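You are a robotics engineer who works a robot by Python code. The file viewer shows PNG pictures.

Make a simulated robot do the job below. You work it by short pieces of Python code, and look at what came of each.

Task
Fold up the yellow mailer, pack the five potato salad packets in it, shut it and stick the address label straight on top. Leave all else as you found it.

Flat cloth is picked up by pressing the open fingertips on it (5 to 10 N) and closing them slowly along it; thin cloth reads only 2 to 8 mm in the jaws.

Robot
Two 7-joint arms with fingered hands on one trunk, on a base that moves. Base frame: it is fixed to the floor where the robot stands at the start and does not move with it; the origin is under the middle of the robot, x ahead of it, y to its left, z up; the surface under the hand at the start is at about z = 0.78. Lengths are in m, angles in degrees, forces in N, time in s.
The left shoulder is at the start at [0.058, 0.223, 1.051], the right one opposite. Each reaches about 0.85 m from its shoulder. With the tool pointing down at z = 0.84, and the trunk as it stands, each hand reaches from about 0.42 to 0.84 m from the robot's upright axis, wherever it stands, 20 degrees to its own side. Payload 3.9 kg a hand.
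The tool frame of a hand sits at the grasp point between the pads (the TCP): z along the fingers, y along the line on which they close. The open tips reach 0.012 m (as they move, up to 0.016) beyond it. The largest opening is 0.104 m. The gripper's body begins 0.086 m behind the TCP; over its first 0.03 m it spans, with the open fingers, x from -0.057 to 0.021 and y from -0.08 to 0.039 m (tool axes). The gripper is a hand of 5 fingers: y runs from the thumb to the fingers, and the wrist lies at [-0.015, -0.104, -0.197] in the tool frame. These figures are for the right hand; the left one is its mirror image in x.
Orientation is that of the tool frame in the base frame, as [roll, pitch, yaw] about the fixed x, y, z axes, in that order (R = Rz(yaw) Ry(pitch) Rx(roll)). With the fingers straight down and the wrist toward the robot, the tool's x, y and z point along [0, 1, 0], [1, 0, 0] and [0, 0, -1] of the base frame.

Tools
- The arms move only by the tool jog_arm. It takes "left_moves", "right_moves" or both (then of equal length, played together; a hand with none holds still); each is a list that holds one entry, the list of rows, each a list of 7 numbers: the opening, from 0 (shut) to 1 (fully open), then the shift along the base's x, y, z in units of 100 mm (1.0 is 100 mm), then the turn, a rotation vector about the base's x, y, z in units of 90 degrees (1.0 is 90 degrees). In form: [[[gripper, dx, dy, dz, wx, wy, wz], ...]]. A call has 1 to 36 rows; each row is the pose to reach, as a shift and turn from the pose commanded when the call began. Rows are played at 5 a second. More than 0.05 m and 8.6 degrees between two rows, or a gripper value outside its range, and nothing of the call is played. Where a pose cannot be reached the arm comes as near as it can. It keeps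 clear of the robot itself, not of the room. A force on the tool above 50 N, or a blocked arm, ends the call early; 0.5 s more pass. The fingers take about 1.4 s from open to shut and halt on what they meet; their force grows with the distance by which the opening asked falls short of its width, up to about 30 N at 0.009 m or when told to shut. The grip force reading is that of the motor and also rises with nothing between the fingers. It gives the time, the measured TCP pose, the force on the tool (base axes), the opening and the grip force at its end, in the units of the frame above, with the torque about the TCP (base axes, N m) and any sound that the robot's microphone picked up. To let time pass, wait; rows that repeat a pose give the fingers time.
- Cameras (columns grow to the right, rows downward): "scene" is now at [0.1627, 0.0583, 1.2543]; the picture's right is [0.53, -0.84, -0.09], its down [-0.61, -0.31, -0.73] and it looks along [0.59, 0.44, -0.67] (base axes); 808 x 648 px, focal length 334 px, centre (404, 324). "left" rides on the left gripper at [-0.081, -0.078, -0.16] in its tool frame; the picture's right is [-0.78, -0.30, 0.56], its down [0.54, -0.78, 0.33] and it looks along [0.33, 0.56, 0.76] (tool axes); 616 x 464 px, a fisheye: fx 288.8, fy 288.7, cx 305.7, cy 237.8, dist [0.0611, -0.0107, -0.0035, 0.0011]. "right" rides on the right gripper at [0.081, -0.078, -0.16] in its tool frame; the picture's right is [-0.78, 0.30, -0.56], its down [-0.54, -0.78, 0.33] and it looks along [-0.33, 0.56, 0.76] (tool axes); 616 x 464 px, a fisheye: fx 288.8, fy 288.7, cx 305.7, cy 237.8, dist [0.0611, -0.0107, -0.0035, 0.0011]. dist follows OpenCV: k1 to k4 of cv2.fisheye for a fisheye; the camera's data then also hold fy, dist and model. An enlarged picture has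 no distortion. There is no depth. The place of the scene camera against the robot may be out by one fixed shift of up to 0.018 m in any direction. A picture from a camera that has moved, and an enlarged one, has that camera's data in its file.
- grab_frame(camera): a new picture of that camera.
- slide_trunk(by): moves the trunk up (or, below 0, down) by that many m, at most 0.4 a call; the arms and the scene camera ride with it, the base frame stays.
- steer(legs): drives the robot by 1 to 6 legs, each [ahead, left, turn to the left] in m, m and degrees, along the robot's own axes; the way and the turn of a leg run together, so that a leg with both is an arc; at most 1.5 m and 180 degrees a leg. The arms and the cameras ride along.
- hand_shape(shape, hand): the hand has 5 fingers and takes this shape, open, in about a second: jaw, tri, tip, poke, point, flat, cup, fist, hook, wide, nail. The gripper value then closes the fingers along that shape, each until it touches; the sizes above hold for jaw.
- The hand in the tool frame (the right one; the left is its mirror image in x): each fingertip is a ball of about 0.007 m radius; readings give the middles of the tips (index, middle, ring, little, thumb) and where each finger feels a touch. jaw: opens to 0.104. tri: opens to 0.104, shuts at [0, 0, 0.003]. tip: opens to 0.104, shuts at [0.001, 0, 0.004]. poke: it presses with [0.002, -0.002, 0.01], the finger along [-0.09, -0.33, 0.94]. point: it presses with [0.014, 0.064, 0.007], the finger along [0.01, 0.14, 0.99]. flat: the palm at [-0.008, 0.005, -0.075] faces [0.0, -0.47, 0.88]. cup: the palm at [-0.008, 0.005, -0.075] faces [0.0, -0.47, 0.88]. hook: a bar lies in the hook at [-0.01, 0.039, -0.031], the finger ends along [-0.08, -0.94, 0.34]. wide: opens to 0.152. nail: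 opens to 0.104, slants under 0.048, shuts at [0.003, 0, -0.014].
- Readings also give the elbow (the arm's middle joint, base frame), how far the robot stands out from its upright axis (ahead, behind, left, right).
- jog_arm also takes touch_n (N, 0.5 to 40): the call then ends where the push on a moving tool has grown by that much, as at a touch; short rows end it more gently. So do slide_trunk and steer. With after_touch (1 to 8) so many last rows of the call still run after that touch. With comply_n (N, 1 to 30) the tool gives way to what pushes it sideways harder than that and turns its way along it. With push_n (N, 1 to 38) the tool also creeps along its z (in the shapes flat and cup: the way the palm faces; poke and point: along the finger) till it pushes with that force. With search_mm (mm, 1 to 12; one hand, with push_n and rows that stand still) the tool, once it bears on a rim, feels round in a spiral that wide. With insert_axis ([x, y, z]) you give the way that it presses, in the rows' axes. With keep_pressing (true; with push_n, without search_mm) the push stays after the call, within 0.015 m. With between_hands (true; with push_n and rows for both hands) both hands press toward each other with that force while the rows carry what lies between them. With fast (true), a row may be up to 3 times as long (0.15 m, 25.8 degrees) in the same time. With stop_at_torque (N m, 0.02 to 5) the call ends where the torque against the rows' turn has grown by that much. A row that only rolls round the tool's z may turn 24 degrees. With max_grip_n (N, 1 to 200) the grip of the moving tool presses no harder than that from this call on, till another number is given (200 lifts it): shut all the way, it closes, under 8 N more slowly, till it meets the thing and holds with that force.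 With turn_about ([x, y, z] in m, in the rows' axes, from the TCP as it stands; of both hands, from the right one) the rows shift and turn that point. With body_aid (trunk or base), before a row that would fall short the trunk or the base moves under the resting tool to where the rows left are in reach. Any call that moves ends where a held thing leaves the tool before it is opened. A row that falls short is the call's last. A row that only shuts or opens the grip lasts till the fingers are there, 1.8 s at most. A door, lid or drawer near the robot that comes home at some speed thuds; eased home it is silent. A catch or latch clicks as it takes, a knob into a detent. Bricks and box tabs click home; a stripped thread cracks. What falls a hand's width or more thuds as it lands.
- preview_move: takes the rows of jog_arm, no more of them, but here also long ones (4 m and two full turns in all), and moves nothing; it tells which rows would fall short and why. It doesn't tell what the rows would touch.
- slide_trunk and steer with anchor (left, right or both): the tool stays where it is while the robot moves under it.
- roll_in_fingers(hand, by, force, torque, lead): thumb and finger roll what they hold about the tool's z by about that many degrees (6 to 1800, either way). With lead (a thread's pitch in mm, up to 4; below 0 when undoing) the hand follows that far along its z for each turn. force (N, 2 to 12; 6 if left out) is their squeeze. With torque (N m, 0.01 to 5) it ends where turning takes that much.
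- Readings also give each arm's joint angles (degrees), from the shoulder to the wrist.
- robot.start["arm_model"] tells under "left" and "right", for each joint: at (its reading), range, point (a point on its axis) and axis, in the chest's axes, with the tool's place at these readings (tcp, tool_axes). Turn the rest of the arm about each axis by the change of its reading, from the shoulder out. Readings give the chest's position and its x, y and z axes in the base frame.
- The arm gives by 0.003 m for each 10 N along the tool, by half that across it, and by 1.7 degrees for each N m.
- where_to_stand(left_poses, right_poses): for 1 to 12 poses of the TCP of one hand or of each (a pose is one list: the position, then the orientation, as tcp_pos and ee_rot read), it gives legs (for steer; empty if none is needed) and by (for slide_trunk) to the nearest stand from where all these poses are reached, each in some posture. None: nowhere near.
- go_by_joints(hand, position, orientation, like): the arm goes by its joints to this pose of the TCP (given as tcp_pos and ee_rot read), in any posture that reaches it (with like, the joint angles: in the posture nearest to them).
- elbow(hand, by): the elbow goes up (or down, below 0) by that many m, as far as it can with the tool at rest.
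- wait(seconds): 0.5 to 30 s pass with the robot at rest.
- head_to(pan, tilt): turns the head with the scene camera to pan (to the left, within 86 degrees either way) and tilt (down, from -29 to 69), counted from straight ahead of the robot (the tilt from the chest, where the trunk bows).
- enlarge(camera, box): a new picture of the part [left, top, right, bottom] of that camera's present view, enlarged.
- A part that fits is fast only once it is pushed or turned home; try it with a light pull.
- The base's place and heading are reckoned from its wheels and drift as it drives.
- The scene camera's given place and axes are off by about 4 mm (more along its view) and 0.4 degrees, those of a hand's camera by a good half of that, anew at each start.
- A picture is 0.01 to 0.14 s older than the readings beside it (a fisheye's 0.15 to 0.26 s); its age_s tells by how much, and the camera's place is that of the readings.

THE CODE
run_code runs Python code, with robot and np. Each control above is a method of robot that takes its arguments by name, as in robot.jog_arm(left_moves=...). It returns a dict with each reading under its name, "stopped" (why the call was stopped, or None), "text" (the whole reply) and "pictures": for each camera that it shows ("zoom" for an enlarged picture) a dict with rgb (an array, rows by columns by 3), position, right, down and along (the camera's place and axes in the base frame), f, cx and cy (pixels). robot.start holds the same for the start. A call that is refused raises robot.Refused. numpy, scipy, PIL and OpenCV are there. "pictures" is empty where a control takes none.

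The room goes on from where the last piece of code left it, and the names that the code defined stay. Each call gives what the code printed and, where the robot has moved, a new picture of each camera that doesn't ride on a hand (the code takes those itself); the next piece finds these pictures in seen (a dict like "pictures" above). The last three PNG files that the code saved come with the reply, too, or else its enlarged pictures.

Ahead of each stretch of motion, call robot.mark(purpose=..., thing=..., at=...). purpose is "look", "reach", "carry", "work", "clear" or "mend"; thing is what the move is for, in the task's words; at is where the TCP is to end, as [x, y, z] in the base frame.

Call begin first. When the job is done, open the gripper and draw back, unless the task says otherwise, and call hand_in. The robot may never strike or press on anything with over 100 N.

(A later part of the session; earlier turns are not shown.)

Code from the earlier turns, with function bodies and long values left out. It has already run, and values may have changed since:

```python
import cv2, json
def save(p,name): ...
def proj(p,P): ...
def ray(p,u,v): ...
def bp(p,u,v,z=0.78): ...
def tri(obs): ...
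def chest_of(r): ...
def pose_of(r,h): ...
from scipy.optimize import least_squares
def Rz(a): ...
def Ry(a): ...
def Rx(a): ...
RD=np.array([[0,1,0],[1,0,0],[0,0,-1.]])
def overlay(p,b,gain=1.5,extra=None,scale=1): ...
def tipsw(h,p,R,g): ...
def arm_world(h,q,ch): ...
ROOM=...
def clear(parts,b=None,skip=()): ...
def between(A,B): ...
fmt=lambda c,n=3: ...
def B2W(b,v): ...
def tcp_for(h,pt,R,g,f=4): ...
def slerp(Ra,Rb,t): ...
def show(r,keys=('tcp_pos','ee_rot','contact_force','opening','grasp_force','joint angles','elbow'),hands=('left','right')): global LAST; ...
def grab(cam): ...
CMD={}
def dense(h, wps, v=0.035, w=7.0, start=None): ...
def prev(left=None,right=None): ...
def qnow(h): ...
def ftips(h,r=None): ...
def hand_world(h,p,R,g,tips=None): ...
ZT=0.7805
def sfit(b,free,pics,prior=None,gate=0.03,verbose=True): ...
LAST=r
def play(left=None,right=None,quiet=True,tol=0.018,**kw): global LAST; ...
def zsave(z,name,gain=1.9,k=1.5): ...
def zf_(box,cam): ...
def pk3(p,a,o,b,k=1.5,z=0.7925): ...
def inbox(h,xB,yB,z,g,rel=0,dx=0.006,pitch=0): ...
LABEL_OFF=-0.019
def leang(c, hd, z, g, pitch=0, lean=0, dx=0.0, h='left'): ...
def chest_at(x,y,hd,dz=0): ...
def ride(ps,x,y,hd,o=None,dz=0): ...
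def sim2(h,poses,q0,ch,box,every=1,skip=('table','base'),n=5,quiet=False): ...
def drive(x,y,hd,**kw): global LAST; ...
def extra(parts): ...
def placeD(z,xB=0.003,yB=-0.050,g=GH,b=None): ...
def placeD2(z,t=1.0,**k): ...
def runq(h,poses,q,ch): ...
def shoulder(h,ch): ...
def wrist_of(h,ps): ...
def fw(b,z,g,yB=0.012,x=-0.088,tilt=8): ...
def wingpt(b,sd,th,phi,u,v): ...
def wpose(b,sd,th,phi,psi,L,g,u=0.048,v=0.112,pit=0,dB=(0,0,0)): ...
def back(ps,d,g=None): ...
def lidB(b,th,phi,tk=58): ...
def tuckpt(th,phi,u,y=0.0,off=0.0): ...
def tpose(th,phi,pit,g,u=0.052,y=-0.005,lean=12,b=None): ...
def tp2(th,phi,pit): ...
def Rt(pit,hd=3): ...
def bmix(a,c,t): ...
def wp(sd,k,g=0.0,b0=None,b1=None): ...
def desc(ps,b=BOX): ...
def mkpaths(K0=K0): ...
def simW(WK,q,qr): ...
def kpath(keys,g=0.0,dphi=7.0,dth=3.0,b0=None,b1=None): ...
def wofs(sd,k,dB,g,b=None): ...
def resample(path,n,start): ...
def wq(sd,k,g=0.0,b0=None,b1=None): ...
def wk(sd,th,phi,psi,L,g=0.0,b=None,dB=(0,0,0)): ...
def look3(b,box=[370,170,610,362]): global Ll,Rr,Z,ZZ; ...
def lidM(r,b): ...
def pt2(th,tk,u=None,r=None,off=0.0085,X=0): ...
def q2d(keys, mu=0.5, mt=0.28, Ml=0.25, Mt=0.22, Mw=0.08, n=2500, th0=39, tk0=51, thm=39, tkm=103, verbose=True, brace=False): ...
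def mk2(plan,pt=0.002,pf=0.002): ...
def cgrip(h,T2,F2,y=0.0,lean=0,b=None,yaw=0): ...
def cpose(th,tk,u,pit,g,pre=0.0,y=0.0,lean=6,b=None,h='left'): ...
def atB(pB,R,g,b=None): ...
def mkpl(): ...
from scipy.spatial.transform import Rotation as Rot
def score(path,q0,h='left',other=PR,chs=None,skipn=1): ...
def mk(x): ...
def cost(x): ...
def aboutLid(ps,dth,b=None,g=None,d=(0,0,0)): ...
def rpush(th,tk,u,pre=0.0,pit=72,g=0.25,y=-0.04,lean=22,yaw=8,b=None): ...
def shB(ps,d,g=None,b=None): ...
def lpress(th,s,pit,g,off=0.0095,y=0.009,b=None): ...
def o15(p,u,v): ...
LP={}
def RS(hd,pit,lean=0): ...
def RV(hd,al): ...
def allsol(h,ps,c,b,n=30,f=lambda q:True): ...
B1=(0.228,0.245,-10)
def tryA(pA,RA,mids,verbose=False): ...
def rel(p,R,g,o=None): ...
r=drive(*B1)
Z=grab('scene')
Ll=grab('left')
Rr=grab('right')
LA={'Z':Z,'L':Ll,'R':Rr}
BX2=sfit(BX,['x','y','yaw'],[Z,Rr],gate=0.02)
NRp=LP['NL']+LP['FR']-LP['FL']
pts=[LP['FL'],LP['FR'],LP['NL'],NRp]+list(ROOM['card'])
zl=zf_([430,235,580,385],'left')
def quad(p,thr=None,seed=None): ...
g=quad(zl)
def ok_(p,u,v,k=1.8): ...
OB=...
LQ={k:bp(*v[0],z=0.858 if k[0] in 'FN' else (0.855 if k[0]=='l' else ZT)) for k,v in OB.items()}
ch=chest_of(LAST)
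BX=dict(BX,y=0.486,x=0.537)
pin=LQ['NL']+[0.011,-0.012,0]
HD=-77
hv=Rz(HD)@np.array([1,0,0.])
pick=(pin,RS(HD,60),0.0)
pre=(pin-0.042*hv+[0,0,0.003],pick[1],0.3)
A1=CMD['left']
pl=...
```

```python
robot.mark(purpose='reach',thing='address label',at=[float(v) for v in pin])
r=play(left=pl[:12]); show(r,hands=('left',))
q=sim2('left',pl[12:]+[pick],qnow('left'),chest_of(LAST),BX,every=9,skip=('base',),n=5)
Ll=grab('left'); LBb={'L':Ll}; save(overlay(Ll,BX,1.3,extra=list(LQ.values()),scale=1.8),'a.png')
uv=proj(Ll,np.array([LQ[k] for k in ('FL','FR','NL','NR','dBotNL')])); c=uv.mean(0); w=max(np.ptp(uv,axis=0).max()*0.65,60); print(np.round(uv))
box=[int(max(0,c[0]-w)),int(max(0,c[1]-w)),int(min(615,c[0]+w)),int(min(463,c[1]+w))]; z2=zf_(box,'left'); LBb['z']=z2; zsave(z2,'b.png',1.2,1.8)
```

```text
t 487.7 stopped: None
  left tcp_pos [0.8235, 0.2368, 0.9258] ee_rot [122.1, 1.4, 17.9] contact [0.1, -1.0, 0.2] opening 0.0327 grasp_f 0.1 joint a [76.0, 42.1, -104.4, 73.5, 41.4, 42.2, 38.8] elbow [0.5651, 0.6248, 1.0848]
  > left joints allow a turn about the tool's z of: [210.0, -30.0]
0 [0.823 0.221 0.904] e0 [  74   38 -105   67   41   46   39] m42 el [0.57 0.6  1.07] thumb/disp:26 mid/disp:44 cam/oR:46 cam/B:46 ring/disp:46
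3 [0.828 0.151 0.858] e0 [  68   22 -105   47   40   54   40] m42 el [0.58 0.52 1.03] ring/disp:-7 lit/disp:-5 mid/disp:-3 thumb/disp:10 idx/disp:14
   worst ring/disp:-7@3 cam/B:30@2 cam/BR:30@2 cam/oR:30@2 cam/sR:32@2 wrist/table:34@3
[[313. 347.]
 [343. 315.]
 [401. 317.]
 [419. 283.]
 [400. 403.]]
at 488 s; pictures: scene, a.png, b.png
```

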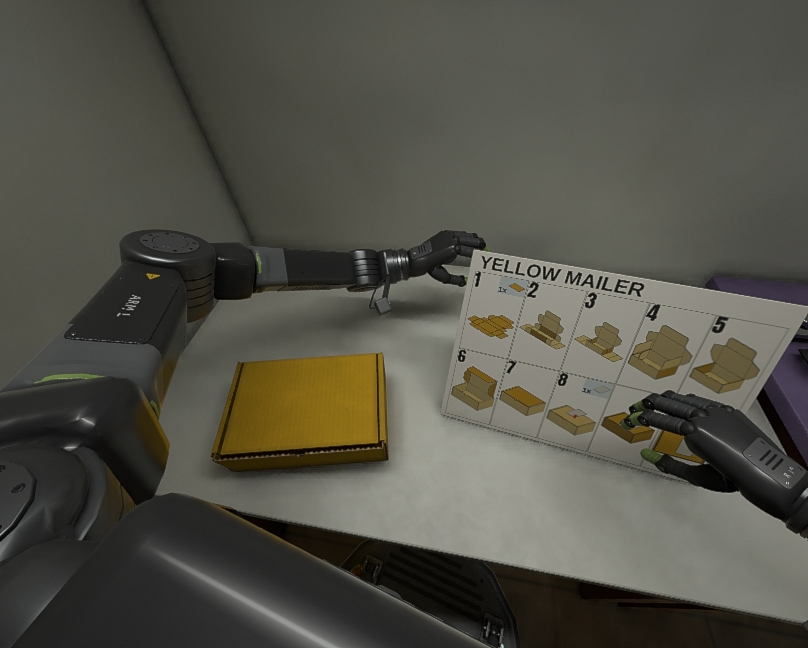

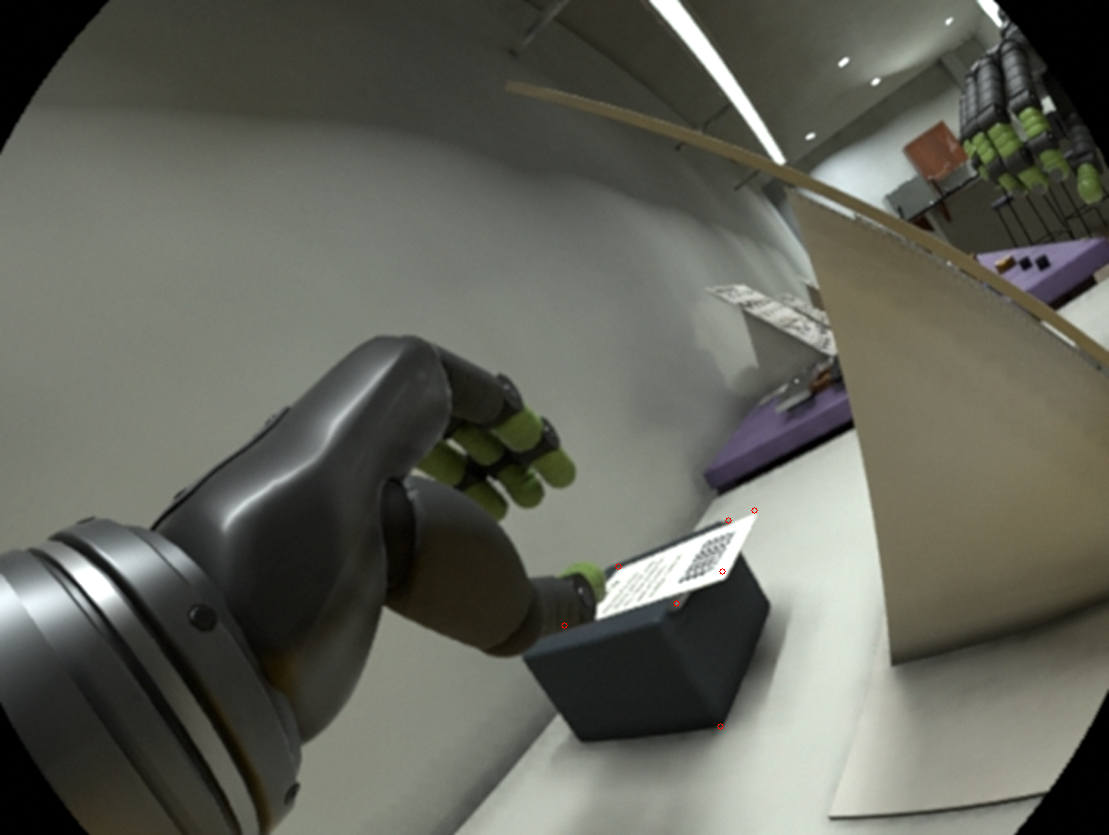

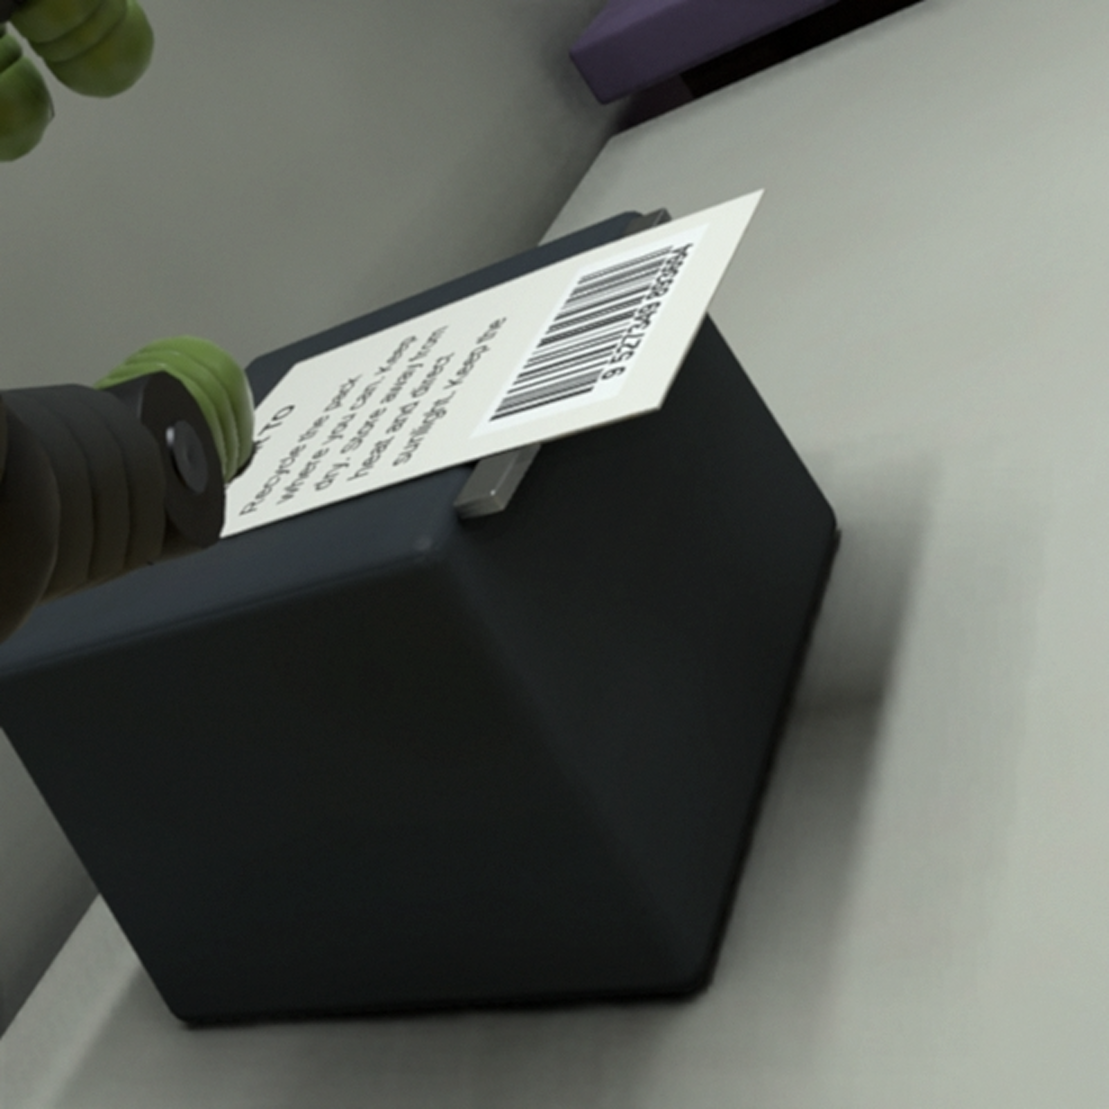

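```python
OB['NL'].append(ok_(z2,660,408)); OB['NR'].append(ok_(z2,764,188)); OB['FR'].append(ok_(z2,297,362)); OB['lipL'].append(ok_(z2,498,495)); OB['lipR'].append(ok_(z2,664,210))
for k in ('NL','NR','FR','lipL','lipR'):
    X,e=tri(OB[k]); print(k,np.round(X,4),[v.tolist() for v in e]); LQ[k]=X
print('bottom',np.round(bp(*ok_(z2,700,995),z=ZT),4),np.round(bp(*ok_(z2,185,1027),z=ZT),4))
print(np.linalg.norm(LQ['NL']-LQ['NR']),np.linalg.norm(LQ['FR']-LQ['NR']),np.degrees(np.arctan2(*(LQ['FR']-LQ['NR'])[[1,0]])))
```

```text
NL [0.8183 0.1625 0.8539] [[1.3, 0.9], [-2.0, 0.2]]
NR [0.8192 0.0867 0.8548] [[2.2, 1.3], [-2.3, 0.4]]
FR [0.9333 0.0879 0.8558] [[1.1, 0.4], [-1.3, 0.1]]
lipL [0.8422 0.1751 0.8538] [[1.1, 0.7], [-1.8, 0.2]]
lipR [0.8432 0.0758 0.8542] [[0.5, 0.3], [-0.5, 0.1]]
bottom [0.8501 0.1861 0.7805] [0.9558 0.1873 0.7805]
0.07573166337202329 0.11411298689705492 0.6028173198204175
at 488 s; pictures: none, as the robot has not moved
```

```python
pin=np.array([0.8292,0.1505,0.8568]); pick=(pin,RS(HD,60),0.0)
pre=(pin-0.045*hv+[0,0,0.004],pick[1],0.28)
pl=dense('left',[pre+(3,),(pin,pick[1],0.25,3)])
print(np.round(tipsw('left',pin,pick[1],0.25),4)); print(np.round(tipsw('left',pin,pick[1],0.02),4))
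r=play(left=pl); show(r,hands=('left',)); print(np.round(ftips('left'),4))
Ll=grab('left'); z3=zf_([240,190,420,370],'left'); LBc={'L':Ll,'z':z3}
save(overlay(z3,dict(BX,x=-2),1.3,extra=list(LQ.values())+list(ftips('left')),scale=1.8),'a.png')
```

```text
[[0.8262 0.1362 0.8722]
 [0.8429 0.1399 0.8721]
 [0.8581 0.1464 0.875 ]
 [0.8701 0.161  0.8825]
 [0.8274 0.1584 0.8372]]
[[0.825  0.1419 0.8618]
 [0.8416 0.1457 0.8618]
 [0.8565 0.1522 0.8646]
 [0.869  0.1649 0.8723]
 [0.8288 0.1524 0.8475]]
t 489.6 stopped: None
  left tcp_pos [0.8292, 0.1528, 0.8567] ee_rot [119.9, 0.3, 13.2] contact [-0.2, -1.1, 0.3] opening 0.0229 grasp_f 0.0 joint a [68.3, 21.8, -105.1, 47.7, 39.8, 53.4, 39.7] elbow [0.583, 0.5198, 1.0293]
  > left joints allow a turn about the tool's z of: [30.0, -50.0]
[[0.8266 0.1386 0.8717]
 [0.8436 0.143  0.8726]
 [0.8581 0.149  0.8751]
 [0.8713 0.1618 0.8824]
 [0.8274 0.1589 0.8376]]
at 490 s; pictures: scene, a.png
```

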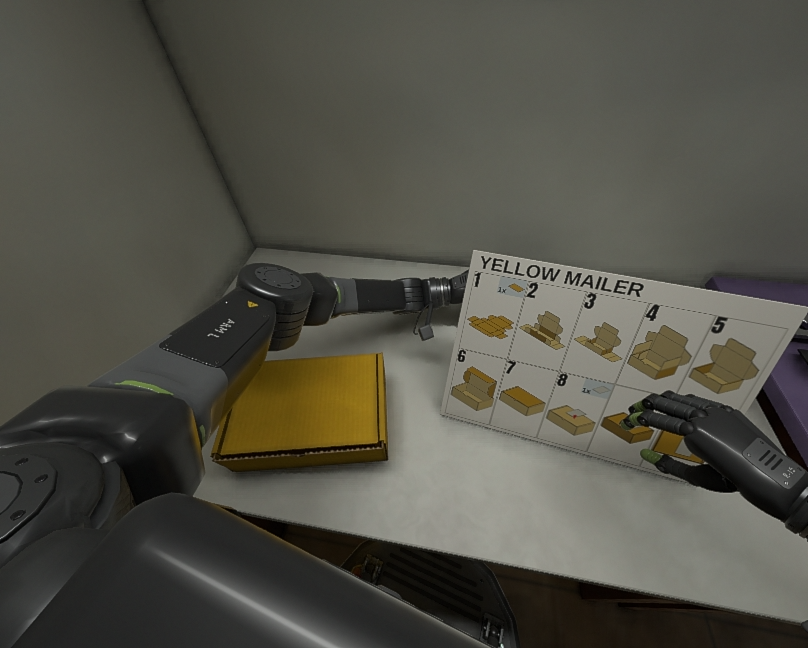

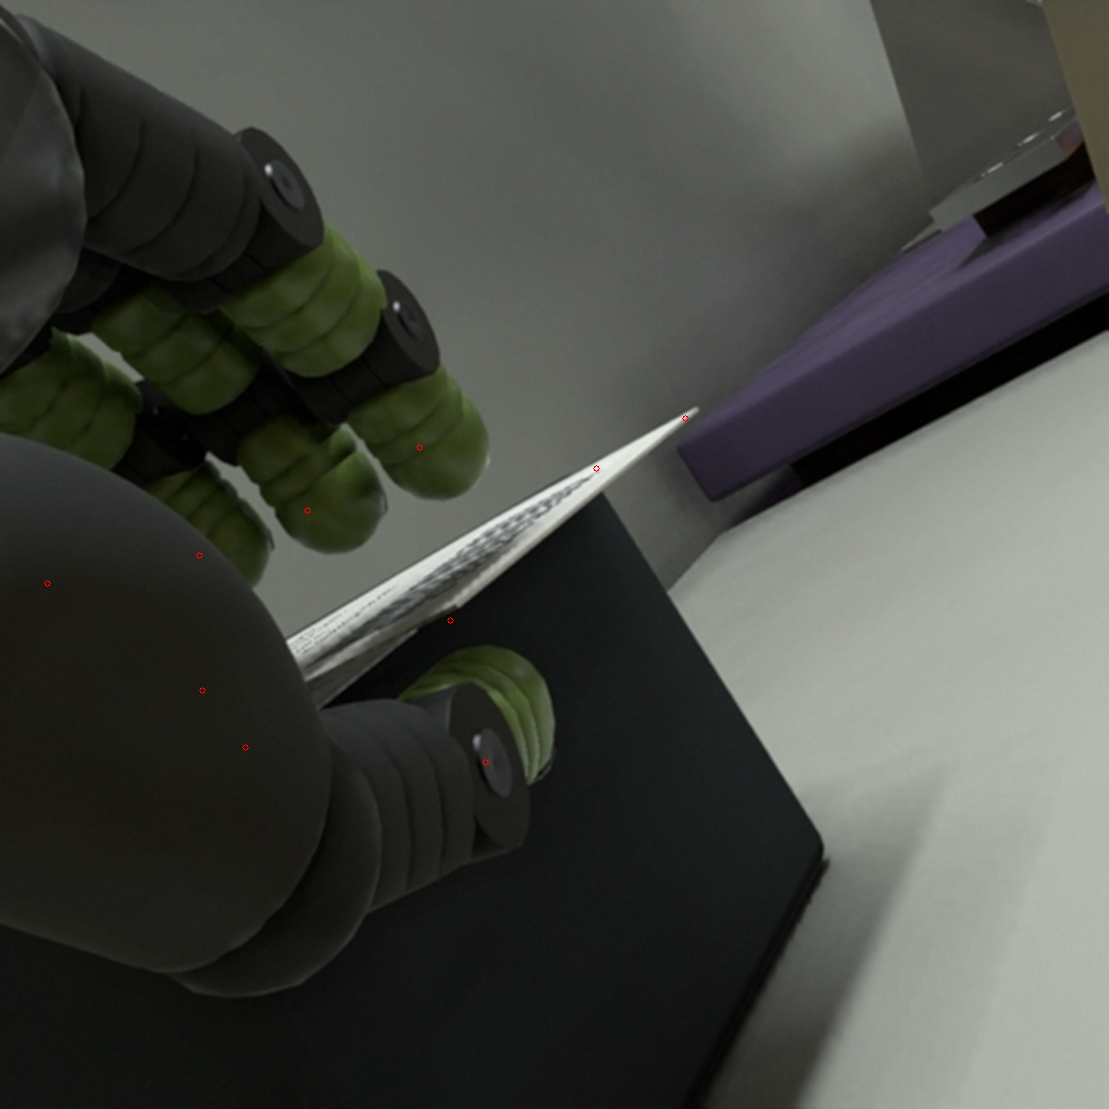

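```python
r=play(left=[(pin+[0,-0.001,0],pick[1],0.0)],max_grip_n=15); show(r,hands=('left',)); print(np.round(ftips('left'),4),r['left_moment'])
Ll=grab('left'); z3=zf_([240,190,420,370],'left')
save(overlay(z3,dict(BX,x=-2),1.3,extra=list(LQ.values()),scale=1.8),'a.png')
```

```text
t 490.9 stopped: None
  left tcp_pos [0.8294, 0.1507, 0.858] ee_rot [119.8, 0.2, 13.2] contact [0.9, -0.4, 3.6] opening 0.0002 grasp_f 15.2 joint a [68.3, 21.4, -105.0, 47.1, 39.8, 53.7, 39.7] elbow [0.5833, 0.5162, 1.03]
  > left_touch: [[-0.0059, 0.0013, 0.0054], [0.0118, 0.0023, 0.006], [0.0234, 0.0025, 0.0007], -, [0.0006, 0.0008, 0.0006]]
  > left joints allow a turn about the tool's z of: [30.0, -50.0]
[[0.8249 0.142  0.8614]
 [0.8425 0.1451 0.8625]
 [0.8567 0.1534 0.862 ]
 [0.8702 0.1689 0.8679]
 [0.8295 0.1507 0.8526]] [-0.03, -0.11, -0.03]
at 491 s; pictures: scene, a.png
```

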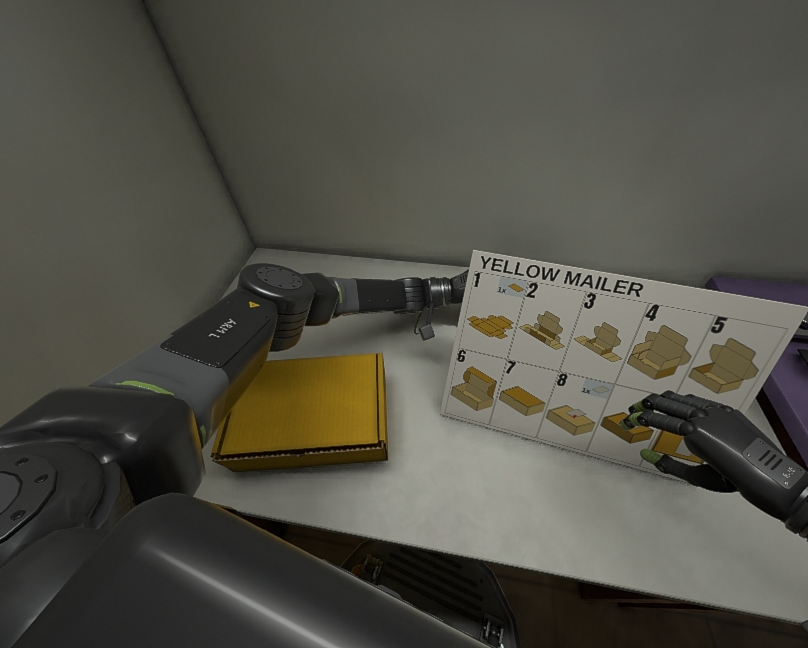

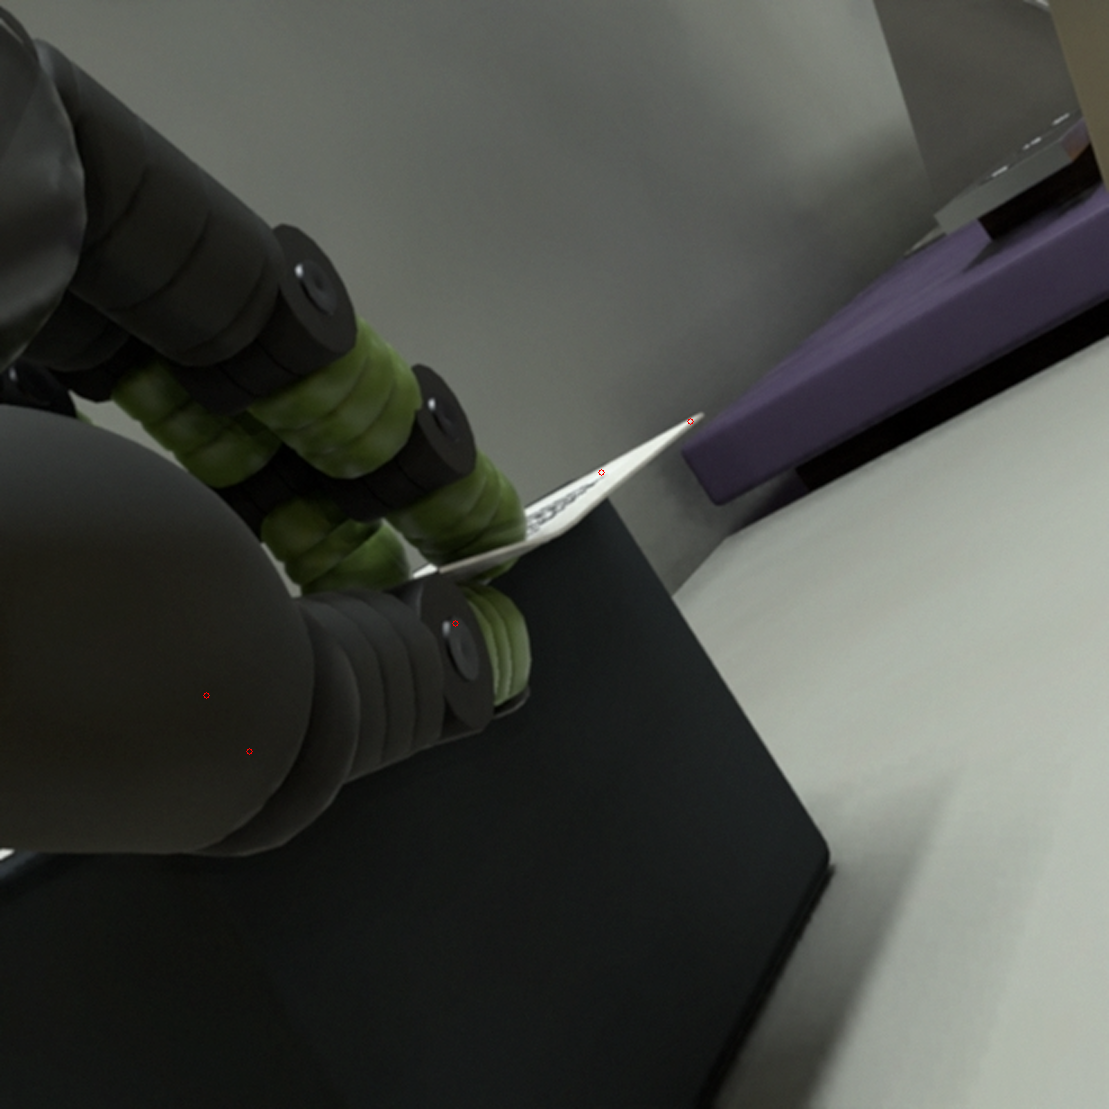

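```python
robot.mark(purpose='carry',thing='address label',at=[float(v) for v in B2W(BX,np.array([-0.045,0.01,0.115]))])
cl=CMD['left']
pl=dense('left',[(cl[0]+[-0.003,0,0.02],None,0.0,3),(cl[0]+[-0.008,0.004,0.055],None,0.0,3)])
r=play(left=pl,touch_n=10); show(r,hands=('left',)); print(r['left_moment'],r['left_fingertips'])
Ll=grab('left'); z3=zf_([230,190,450,410],'left')
save(overlay(z3,dict(BX,x=-2),1.3,extra=list(LQ.values()),scale=1.8),'a.png')
```

```text
t 493.6 stopped: None
  left tcp_pos [0.8193, 0.1528, 0.9121] ee_rot [120.0, 0.4, 13.0] contact [0.5, 0.8, -0.2] opening 0.0002 grasp_f 15.0 joint a [73.4, 29.0, -102.9, 62.8, 40.1, 44.7, 38.9] elbow [0.5887, 0.5579, 1.0603]
  > left_touch: [[-0.0053, 0.0031, 0.0046], [0.009, 0.0011, 0.0035], [0.0237, -0.0011, -0.0014], -, [0.0011, 0.0025, 0.0025]]
  > left joints allow a turn about the tool's z of: [200.0, -40.0]
[0.0, 0.0, 0.0] [[-0.0052, 0.0071, 0.0041], [0.0114, 0.0061, 0.0037], [0.0266, 0.0025, -0.0014], [0.0433, 0.0034, -0.0123], [0.0002, -0.0041, 0.0015]]
at 494 s; pictures: scene, a.png
```

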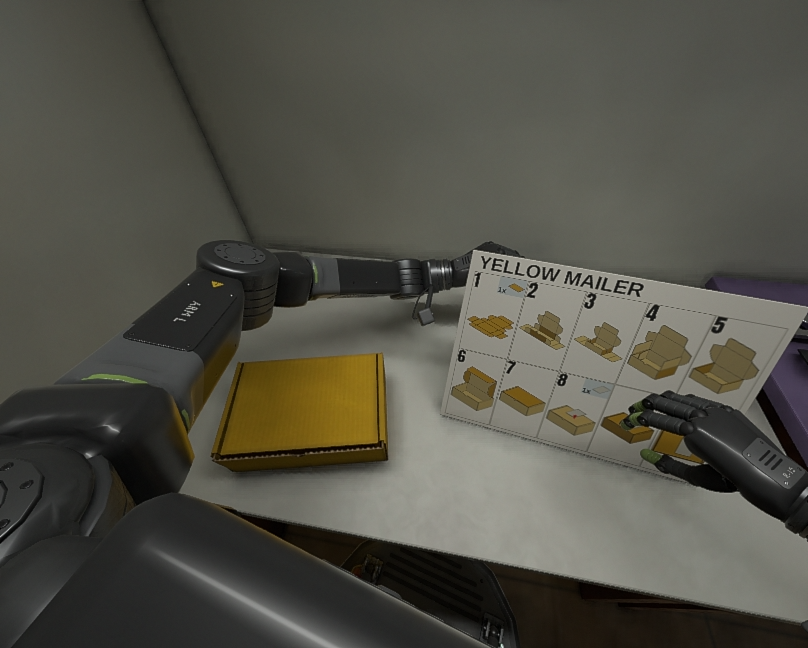

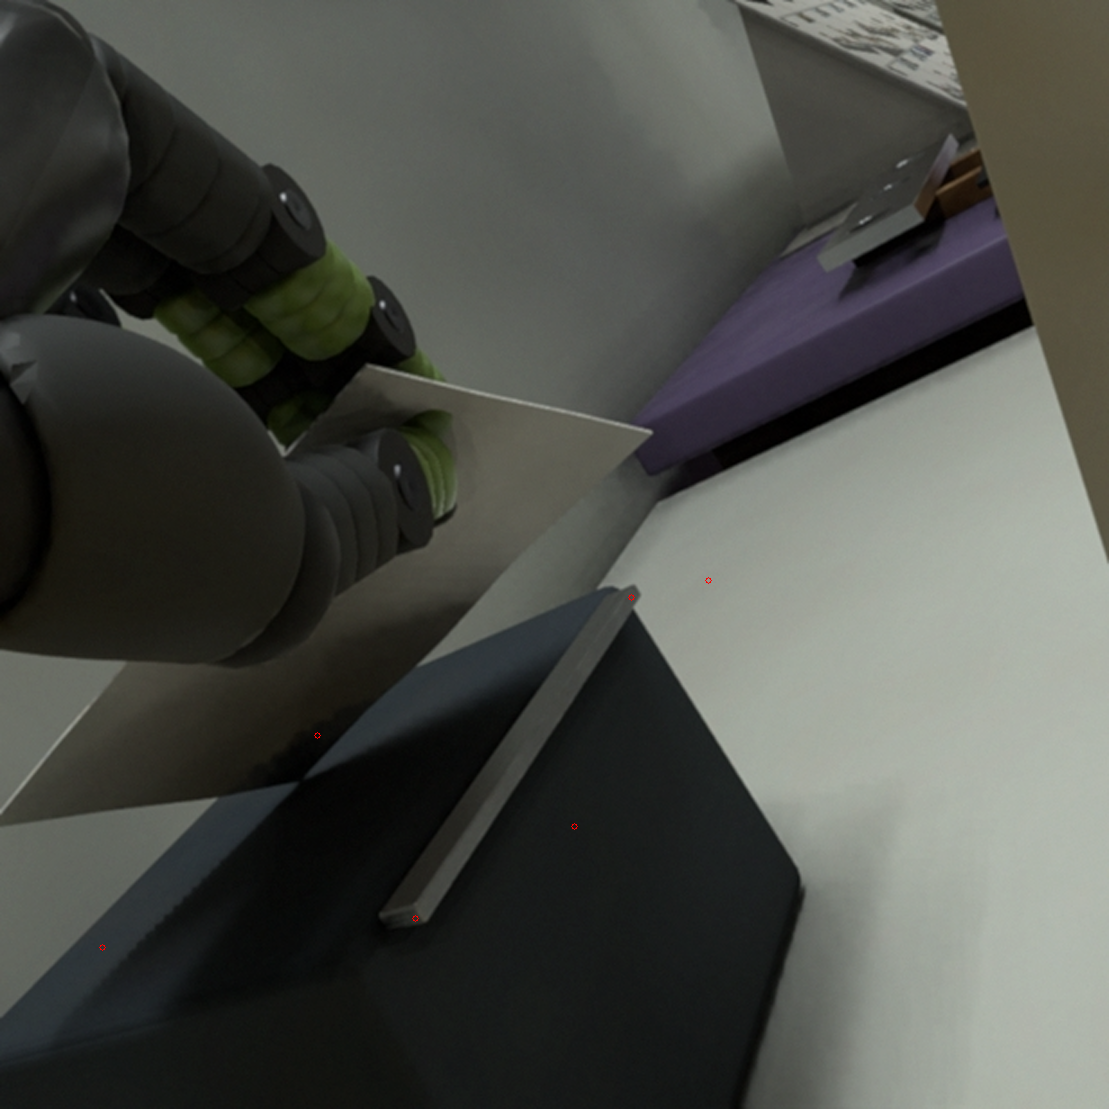

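```python
LL_,LW_=0.114,0.0757
LC={'NL':np.array([-LL_/2,LW_/2,0]),'NR':np.array([-LL_/2,-LW_/2,0]),'FR':np.array([LL_/2,-LW_/2,0]),'FL':np.array([LL_/2,LW_/2,0])}
def lfit(obs,p0,R0,pinch=None,wp_=0.3):
    def f(x):
        R=Rot.from_rotvec(x[3:]).as_matrix()@R0; p=p0+x[:3]; e=[]
        for k,(pic,u,v) in obs:
            X=p+R@LC[k]; d=ray(pic,u,v); w=X-pic['position']; e+=list((w-(w@d)*d)*1000)
        if pinch is not None: e.append(wp_*1000*((pinch-p)@R[:,2]))
        return np.array(e)
    s=least_squares(f,np.zeros(6),x_scale=[.001]*3+[.01]*3); R=Rot.from_rotvec(s.x[3:]).as_matrix()@R0; p=p0+s.x[:3]
    print('lfit rms %.2f mm'%np.sqrt((s.fun**2).sum()/len(obs)),'centre',np.round(p,4),'rpy',np.round(Rot.from_matrix(R).as_euler('xyz',degrees=True),1)); return p,R
def pinchpt():
    t=ftips('left'); return (t[4]+0.68*t[0]+0.32*t[1])/2
obs=[('NL',ok_(z3,367,364)),('NR',ok_(z3,653,432)),('FR',ok_(z3,303,780)),('FL',ok_(z3,-8,826))]
lp,lR=lfit(obs,np.array([0.86,0.13,0.885]),Rx(30)@Ry(15),pinchpt())
for k in LC: print(k,np.round(lp+lR@LC[k],4))
print('pinch in label',np.round(lR.T@(pinchpt()-lp),4))
p,R=pose_of(LAST,'left'); print('label axes in tool',np.round(R.T@lR,3))
```

```text
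lfit rms 0.81 mm centre [0.8598 0.1401 0.8906] rpy [30.4 16.2  9.8]
NL [0.8056 0.1639 0.9248]
NR [0.8062 0.0977 0.8881]
FR [0.9141 0.1164 0.8563]
FL [0.9134 0.1826 0.8931]
pinch in label [-0.0419  0.0192  0.0004]
label axes in tool [[ 0.961  0.185  0.206]
 [-0.209 -0.005  0.978]
 [ 0.182 -0.983  0.034]]
at 494 s; pictures: none, as the robot has not moved
```

```python
p,R=pose_of(LAST,'left'); HAND=(R.T@(lp-p),R.T@lR)
LABEL_X=0.001
def lidz(xB,b=None): return 0.081+0.0015-(0.0833-xB)*np.tan(np.radians((b or BX)['lid']-90))
def placepose(gam=30,up_=0.0,b=None,dx=0,dy=0,dyaw=0,H=None):
    b=b or BX; H=H or HAND
    Rl=Rz(b['yaw']+dyaw)@Ry(-(b['lid']-90))@Rx(gam); e=B2W(b,np.array([LABEL_X+dx,LABEL_OFF-LW_/2+dy,lidz(LABEL_X,b)+up_]))
    pl_=e+Rl@[0,LW_/2,0]; Rt=Rl@H[1].T
    return (pl_-Rt@H[0],Rt,0.0)
def labpts(ps,H=None):
    H=H or HAND; g=np.array([[x,y,0] for x in np.linspace(-LL_/2,LL_/2,5) for y in np.linspace(-LW_/2,LW_/2,4)]); X=(g@H[1].T+H[0])@ps[1].T+ps[0]; return np.c_[X,np.full(len(X),0.001)]
def rhold(d=0.014,gam=30,up_=0.0,g=0.5,b=None,lean=4,pit=0,yaw=0,x=0.012):
    b=b or BX; s,c=np.sin(np.radians(gam)),np.cos(np.radians(gam)); R=Rz(b['yaw']+yaw)@Ry(-(b['lid']-90)-pit)@Rx(lean)@RD
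    t=tipsw('right',np.zeros(3),R,g); m=(t[0]+t[4])/2
    return (B2W(b,np.array([x,LABEL_OFF-LW_/2+d*c-0.0075*s,lidz(x,b)+d*s+0.0075*c+up_]))-m,R,g)
print(LABEL_OFF); pp=placepose(); print(np.round(pp[0],3),np.round(pp[1][:,2],2),np.round(pp[1][:,0],2),fmt(clear(hand_world('left',*pp),BX),6))
ch=chest_of(LAST); cl=CMD['left']; o0=list(LAST['robot x, y, heading'])
for B2,out in (((0.02,0.21,0),(0.80,0.36,0.985)),((0.0,0.22,3),(0.80,0.35,0.985))):
    C=(np.array(out),Rz(-(B2[2]-o0[2]))@slerp(Rz(B2[2]-o0[2])@cl[1],pp[1],0.5),0.0)
    pl=dense('left',[(cl[0]+[-0.004,0.03,0.045],slerp(cl[1],C[1],0.3),0.0),C],v=0.035); print(B2,len(pl))
    q=sim2('left',pl,qnow('left'),ch,BX,every=99,n=3); bs=[np.array(o0)+(np.array(B2)-o0)*t for t in np.linspace(0,1,9)]
    sim2('left',[ride(C,*b_) for b_ in bs],q,[chest_at(*b_) for b_ in bs],BX,every=99,n=2)
    print('   label',min((clear({'l':labpts(ps)},BX)[0][0].round(3),clear({'l':labpts(ps)},BX)[0][2]) for ps in pl+[ride(C,*b_) for b_ in bs]))
    c2=chest_at(*B2); C2=ride(C,*B2); p2=dense('left',[placepose(up_=0.03),pp],start=C2); q=sim2('left',p2,q,c2,BX,every=99,n=4)
    r0=ride(CMD['right'],*B2); rh=rhold(); p3=dense('right',[(np.array([0.49,0.26,0.98]),slerp(r0[1],rh[1],0.6),0.4),rhold(up_=0.06),rh],start=r0); qr=sim2('right',p3,qnow('right'),c2,BX,every=99,n=4)
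    print(between({**hand_world('left',*pp),**arm_world('left',q,c2)},{**hand_world('right',*rh),**arm_world('right',qr,c2)}))
```

```text
-0.019
[0.498 0.47  0.891] [ 0.42 -0.79 -0.46] [0.9  0.31 0.3 ] thumb/lid:2 wrist/oL:11 wrist/sL:11 wrist/iL:13 wrist/FL:13 wrist/lid:15
(0.02, 0.21, 0) 8
0 [0.819 0.168 0.934] e0 [  76   32 -103   66   39   45   40] m44 el [0.58 0.57 1.08] cam/card:44 thumb/disp:49 mid/disp:63
7 [0.8   0.36  0.985] e0 [  84   57 -109   74   29   62   45] m38 el [0.52 0.69 1.13] idx/card:105 fore/wall:105 upper/wall:105
   worst cam/card:44@0 thumb/disp:49@0 cam/oR:81@0 cam/B:82@0 cam/sR:82@0 cam/BR:82@0
0 [0.8   0.36  0.985] e0 [  84   57 -109   74   29   62   45] m38 el [0.52 0.69 1.13] idx/card:105 fore/wall:105
8 [0.567 0.417 0.985] e0 [  84   57 -109   74   29   62   45] m38 el [0.24 0.69 1.13] wrist/oL:76 wrist/sL:76
   worst wrist/sL:74@6 wrist/iL:74@6 wrist/oL:74@6 wrist/lid:75@6 wrist/wL:75@6 wrist/B:76@5
   label (np.float64(0.059), 'card')
0 [0.55  0.431 0.969] e0 [  82   59 -109   75   28   64   41] m38 el [0.23 0.7  1.12] wrist/oL:65 wrist/sL:65 wrist/iL:68 fore/oL:69
4 [0.498 0.47  0.891] e0 [  71   60 -110   70   27   76   28] m37 el [0.21 0.71 1.09] thumb/lid:2 wrist/oL:11 wrist/sL:11 wrist/iL:13
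   worst thumb/lid:2@4 wrist/oL:11@4 wrist/sL:11@4 wrist/iL:13@4 wrist/FL:13@4 wrist/wL:15@4
0 [0.388 0.054 0.929] e0 [ 108   78 -135  136  -17  -10   92] m8 el [ 0.13 -0.33  1.17] lit/card:192 ring/card:194 mid/card:203 idx/card:215
15 [0.563 0.439 0.88 ] e6 [  97  -22 -121   51   77  -47   75] m1 el [0.34 0.12 1.18] mid/lid:4 thumb/lid:5 idx/lid:6 ring/lid:7
   worst mid/lid:4@15 lit/wR:29@15 lit/iR:29@15 lit/sR:29@15 mid/B:32@15 lit/oR:34@15
(np.float64(0.024911898193245217), 'mid', 'thumb')
(0.0, 0.22, 3) 7
0 [0.819 0.168 0.934] e0 [  76   32 -104   66   39   45   40] m43 el [0.58 0.57 1.08] cam/card:44 thumb/disp:49 mid/disp:63
6 [0.8   0.35  0.985] e0 [  84   55 -109   73   29   63   46] m38 el [0.53 0.68 1.13] idx/card:98 mid/card:108 cam/lid:112
   worst cam/card:44@0 thumb/disp:49@0 cam/oR:81@0 cam/B:82@0 cam/sR:82@0 cam/BR:82@0
0 [0.8   0.35  0.985] e0 [  84   55 -109   73   29   63   46] m38 el [0.53 0.68 1.13] idx/card:98 mid/card:108
8 [0.538 0.446 0.985] e0 [  84   55 -109   73   29   63   46] m38 el [0.2  0.71 1.13] fore/wall:62 upper/wall:62
   worst fore/wall:62@8 wrist/oL:74@5 wrist/sL:74@5 wrist/iL:74@5 wrist/B:75@5 wrist/lid:75@5
   label (np.float64(0.061), 'card')
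0 [0.524 0.454 0.964] e0 [  81   55 -109   72   28   66   41] m38 el [0.2  0.71 1.12] fore/wall:60 upper/wall:60 wrist/oL:72 wrist/sL:72
3 [0.498 0.47  0.891] e0 [  72   52 -109   63   27   76   31] m38 el [0.2  0.7  1.08] thumb/lid:2 wrist/oL:11 wrist/sL:11 wrist/iL:13
   worst thumb/lid:2@3 wrist/oL:11@3 wrist/sL:11@3 wrist/iL:13@3 wrist/FL:13@3 wrist/wL:15@3
0 [0.378 0.079 0.929] e0 [ 109   79 -136  135  -19   -9   94] m9 el [ 0.13 -0.32  1.17] lit/card:201 ring/card:203 mid/card:213 idx/card:226
15 [0.563 0.439 0.88 ] e1 [ 103  -22 -135   52   91  -38   76] m1 el [0.32 0.15 1.2 ] mid/lid:4 thumb/lid:5 idx/lid:6 ring/lid:7
   worst mid/lid:4@15 lit/wR:29@15 lit/iR:29@15 lit/sR:29@15 mid/B:32@15 lit/oR:34@15
(np.float64(0.024911898193245217), 'mid', 'thumb')
at 494 s; pictures: none, as the robot has not moved
```

```python
def rhold(d=0.015,gam=33,up_=0.0,g=0.0,b=None,lean=0,pit=26,hd=58,x=0.004):
    b=b or BX; s,c=np.sin(np.radians(gam)),np.cos(np.radians(gam)); R=Rz(hd)@Ry(-pit)@Rx(lean)@RD
    return (tcp_for('right',B2W(b,np.array([x,LABEL_OFF-LW_/2+d*c-0.0075*s,lidz(x,b)+d*s+0.0075*c+up_])),R,g,4),R,g)
pp=placepose(33); print(fmt(clear(hand_world('left',*pp),BX),6))
rh=rhold(); Rl=pp[1]@HAND[1]; cl_=pp[0]+pp[1]@HAND[0]; print('tips in label frame',np.round((tipsw('right',*rh)-cl_)@Rl,4).tolist())
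for B2,out in (((0.03,0.22,3),(0.80,0.345,0.985)),((0.04,0.22,7),(0.80,0.32,0.985))):
    C=(np.array(out),Rz(-(B2[2]-o0[2]))@slerp(Rz(B2[2]-o0[2])@cl[1],pp[1],0.5),0.0)
    pl=dense('left',[(cl[0]+[-0.004,0.03,0.045],slerp(cl[1],C[1],0.3),0.0),C],v=0.035); print(B2,len(pl))
    q=sim2('left',pl,qnow('left'),ch,BX,quiet=True); bs=[np.array(o0)+(np.array(B2)-o0)*t for t in np.linspace(0,1,9)]
    sim2('left',[ride(C,*b_) for b_ in bs],q,[chest_at(*b_) for b_ in bs],BX,quiet=True)
    print('   label',min((clear({'l':labpts(ps)},BX)[0][0].round(3),clear({'l':labpts(ps)},BX)[0][2]) for ps in pl+[ride(C,*b_) for b_ in bs]))
    c2=chest_at(*B2); C2=ride(C,*B2); p2=dense('left',[placepose(33,up_=0.03),pp],start=C2); q=sim2('left',p2,q,c2,BX,every=99,n=7)
    r0=ride(CMD['right'],*B2); p3=dense('right',[(np.array([0.49,0.30,0.97]),slerp(r0[1],rh[1],0.7),0.1),rhold(up_=0.05),rh],start=r0); qr=sim2('right',p3,qnow('right'),c2,BX,every=5,n=3)
    print(between({**hand_world('left',*pp),**arm_world('left',q,c2)},{**hand_world('right',*rh),**arm_world('right',qr,c2)}))
```

```text
thumb/lid:8 wrist/oL:20 wrist/sL:20 wrist/iL:21 wrist/FL:22 wrist/lid:24
tips in label frame [[0.0097, -0.0082, 0.0046], [0.0212, -0.0189, 0.0111], [0.0315, -0.0272, 0.021], [0.0394, -0.0322, 0.0379], [0.0034, -0.0229, 0.0075]]
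(0.03, 0.22, 3) 7
   worst cam/card:44@0 thumb/disp:49@0 cam/oR:81@0 cam/B:82@0 cam/sR:82@0 cam/BR:83@0
   worst fore/wall:65@8 wrist/oL:80@6 wrist/sL:80@6 wrist/iL:80@6 wrist/B:81@6 wrist/lid:81@6
   label (np.float64(0.06), 'card')
0 [0.545 0.45  0.965] e0 [  83   57 -110   76   27   63   41] m37 el [0.22 0.72 1.12] fore/wall:56 upper/wall:56 wrist/oL:76 wrist/sL:76 thumb/lid:77 cam/oL:78 cam/F:78
3 [0.498 0.469 0.894] e0 [  75   59 -112   74   25   70   29] m35 el [0.2  0.72 1.1 ] thumb/lid:8 wrist/oL:20 wrist/sL:20 wrist/iL:21 wrist/FL:22 wrist/lid:24 wrist/wL:24
   worst thumb/lid:8@3 wrist/oL:20@3 wrist/sL:20@3 wrist/iL:21@3 wrist/FL:22@3 wrist/wL:24@3
0 [0.405 0.084 0.928] e0 [ 102   79 -129  135  -30   -6  102] m9 el [ 0.16 -0.32  1.16] lit/card:179 ring/card:181 mid/card:191
5 [0.466 0.238 0.958] e0 [ 110   39 -128  125   -9  -26  108] m19 el [ 0.33 -0.19  1.23] idx/F:124 idx/FR:125 idx/oR:125
10 [0.53  0.387 0.948] e0 [ 108   10 -124   96    3  -21  112] m23 el [ 0.39 -0.03  1.23] thumb/lid:70 thumb/iR:71 thumb/sR:71
14 [0.557 0.445 0.884] e0 [  96   -1 -124   76    1  -16  111] m22 el [0.39 0.04 1.17] thumb/lid:6 mid/lid:12 idx/lid:12
   worst thumb/lid:6@14 thumb/iR:45@14 thumb/sR:45@14 thumb/wR:45@14 lit/B:49@14 thumb/tuck:50@14
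(np.float64(0.018416429724462537), 'lit', 'idx')
(0.04, 0.22, 7) 7
   worst cam/card:45@0 thumb/disp:49@0 cam/oR:81@0 cam/B:82@0 cam/sR:82@0 cam/BR:83@0
   worst fore/wall:62@8 idx/card:73@1 wrist/oL:79@6 wrist/sL:79@6 wrist/iL:80@6 wrist/B:81@6
   label (np.float64(0.052), 'card')
0 [0.546 0.459 0.965] e0 [  83   53 -110   74   27   63   42] m37 el [0.21 0.72 1.12] fore/wall:54 upper/wall:54 thumb/lid:77 wrist/oL:78 wrist/sL:78 cam/oL:79 cam/F:79
3 [0.498 0.469 0.894] e0 [  75   54 -112   72   23   70   30] m35 el [0.2  0.72 1.1 ] thumb/lid:8 wrist/oL:20 wrist/sL:20 wrist/iL:21 wrist/FL:22 wrist/lid:24 wrist/wL:24
   worst thumb/lid:8@3 wrist/oL:20@3 wrist/sL:20@3 wrist/iL:21@3 wrist/FL:22@3 wrist/wL:24@3
0 [0.424 0.111 0.929] e0 [ 103   79 -130  135  -29   -7  100] m9 el [ 0.21 -0.31  1.16] lit/card:163 ring/card:167 mid/card:177
5 [0.479 0.268 0.963] e0 [ 112   38 -128  125   -6  -27  107] m19 el [ 0.37 -0.16  1.24] idx/oR:109 idx/F:110 idx/sR:110
10 [0.543 0.416 0.941] e0 [ 107    9 -125   94    6  -23  111] m22 el [0.41 0.   1.23] thumb/lid:63 mid/lid:70 idx/lid:70
13 [0.557 0.445 0.884] e0 [  97    4 -124   83    1  -21  110] m23 el [0.42 0.03 1.17] thumb/lid:6 mid/lid:12 idx/lid:12
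   worst thumb/lid:6@13 thumb/iR:45@13 thumb/sR:45@13 thumb/wR:45@13 lit/B:49@13 thumb/tuck:50@13
(np.float64(0.018416429724462537), 'lit', 'idx')
at 494 s; pictures: none, as the robot has not moved
```

```python
B2=(0.035,0.22,5)
C=(np.array([0.80,0.335,0.985]),Rz(-(B2[2]-o0[2]))@slerp(Rz(B2[2]-o0[2])@cl[1],pp[1],0.5),0.0)
pl=dense('left',[(cl[0]+[-0.004,0.028,0.045],slerp(cl[1],C[1],0.3),0.0),C],v=0.03)
r=play(left=pl); show(r,hands=('left',)); print(r['left_fingertips'])
Ll=grab('left'); Z=grab('scene'); ps=pose_of(r,'left'); X=np.array([ps[0]+ps[1]@(HAND[0]+HAND[1]@LC[k]) for k in LC])
z3=zf_([215,190,445,420],'left'); uv=proj(Z,X); c=uv.mean(0); zs=zf_([int(c[0]-55),int(c[1]-55),int(c[0]+55),int(c[1]+55)],'scene')
save(overlay(z3,dict(BX,x=-2),1.3,extra=X,scale=1.8),'a.png'); save(overlay(zs,dict(BX,x=-2),1.3,extra=X,scale=1.2),'b.png')
```

```text
t 496.2 stopped: None
  left tcp_pos [0.7965, 0.3344, 0.9849] ee_rot [120.5, -8.5, 8.1] contact [0.1, -0.1, 0.4] opening 0.0002 grasp_f 14.3 joint a [86.9, 53.8, -112.0, 75.1, 29.4, 60.1, 45.5] elbow [0.537, 0.6796, 1.1321]
  > left_touch: [[-0.005, 0.0031, 0.0039], [0.0102, 0.0012, 0.0029], [0.025, -0.0012, -0.001], -, [0.0014, 0.0009, 0.0026]]
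  > left joints allow a turn about the tool's z of: [260.0, -60.0]
[[-0.0052, 0.0071, 0.0041], [0.0114, 0.0061, 0.0037], [0.028, 0.0038, 0.0003], [0.0433, 0.0034, -0.0123], [0.0002, -0.0041, 0.0015]]
at 496 s; pictures: scene, a.png, b.png
```

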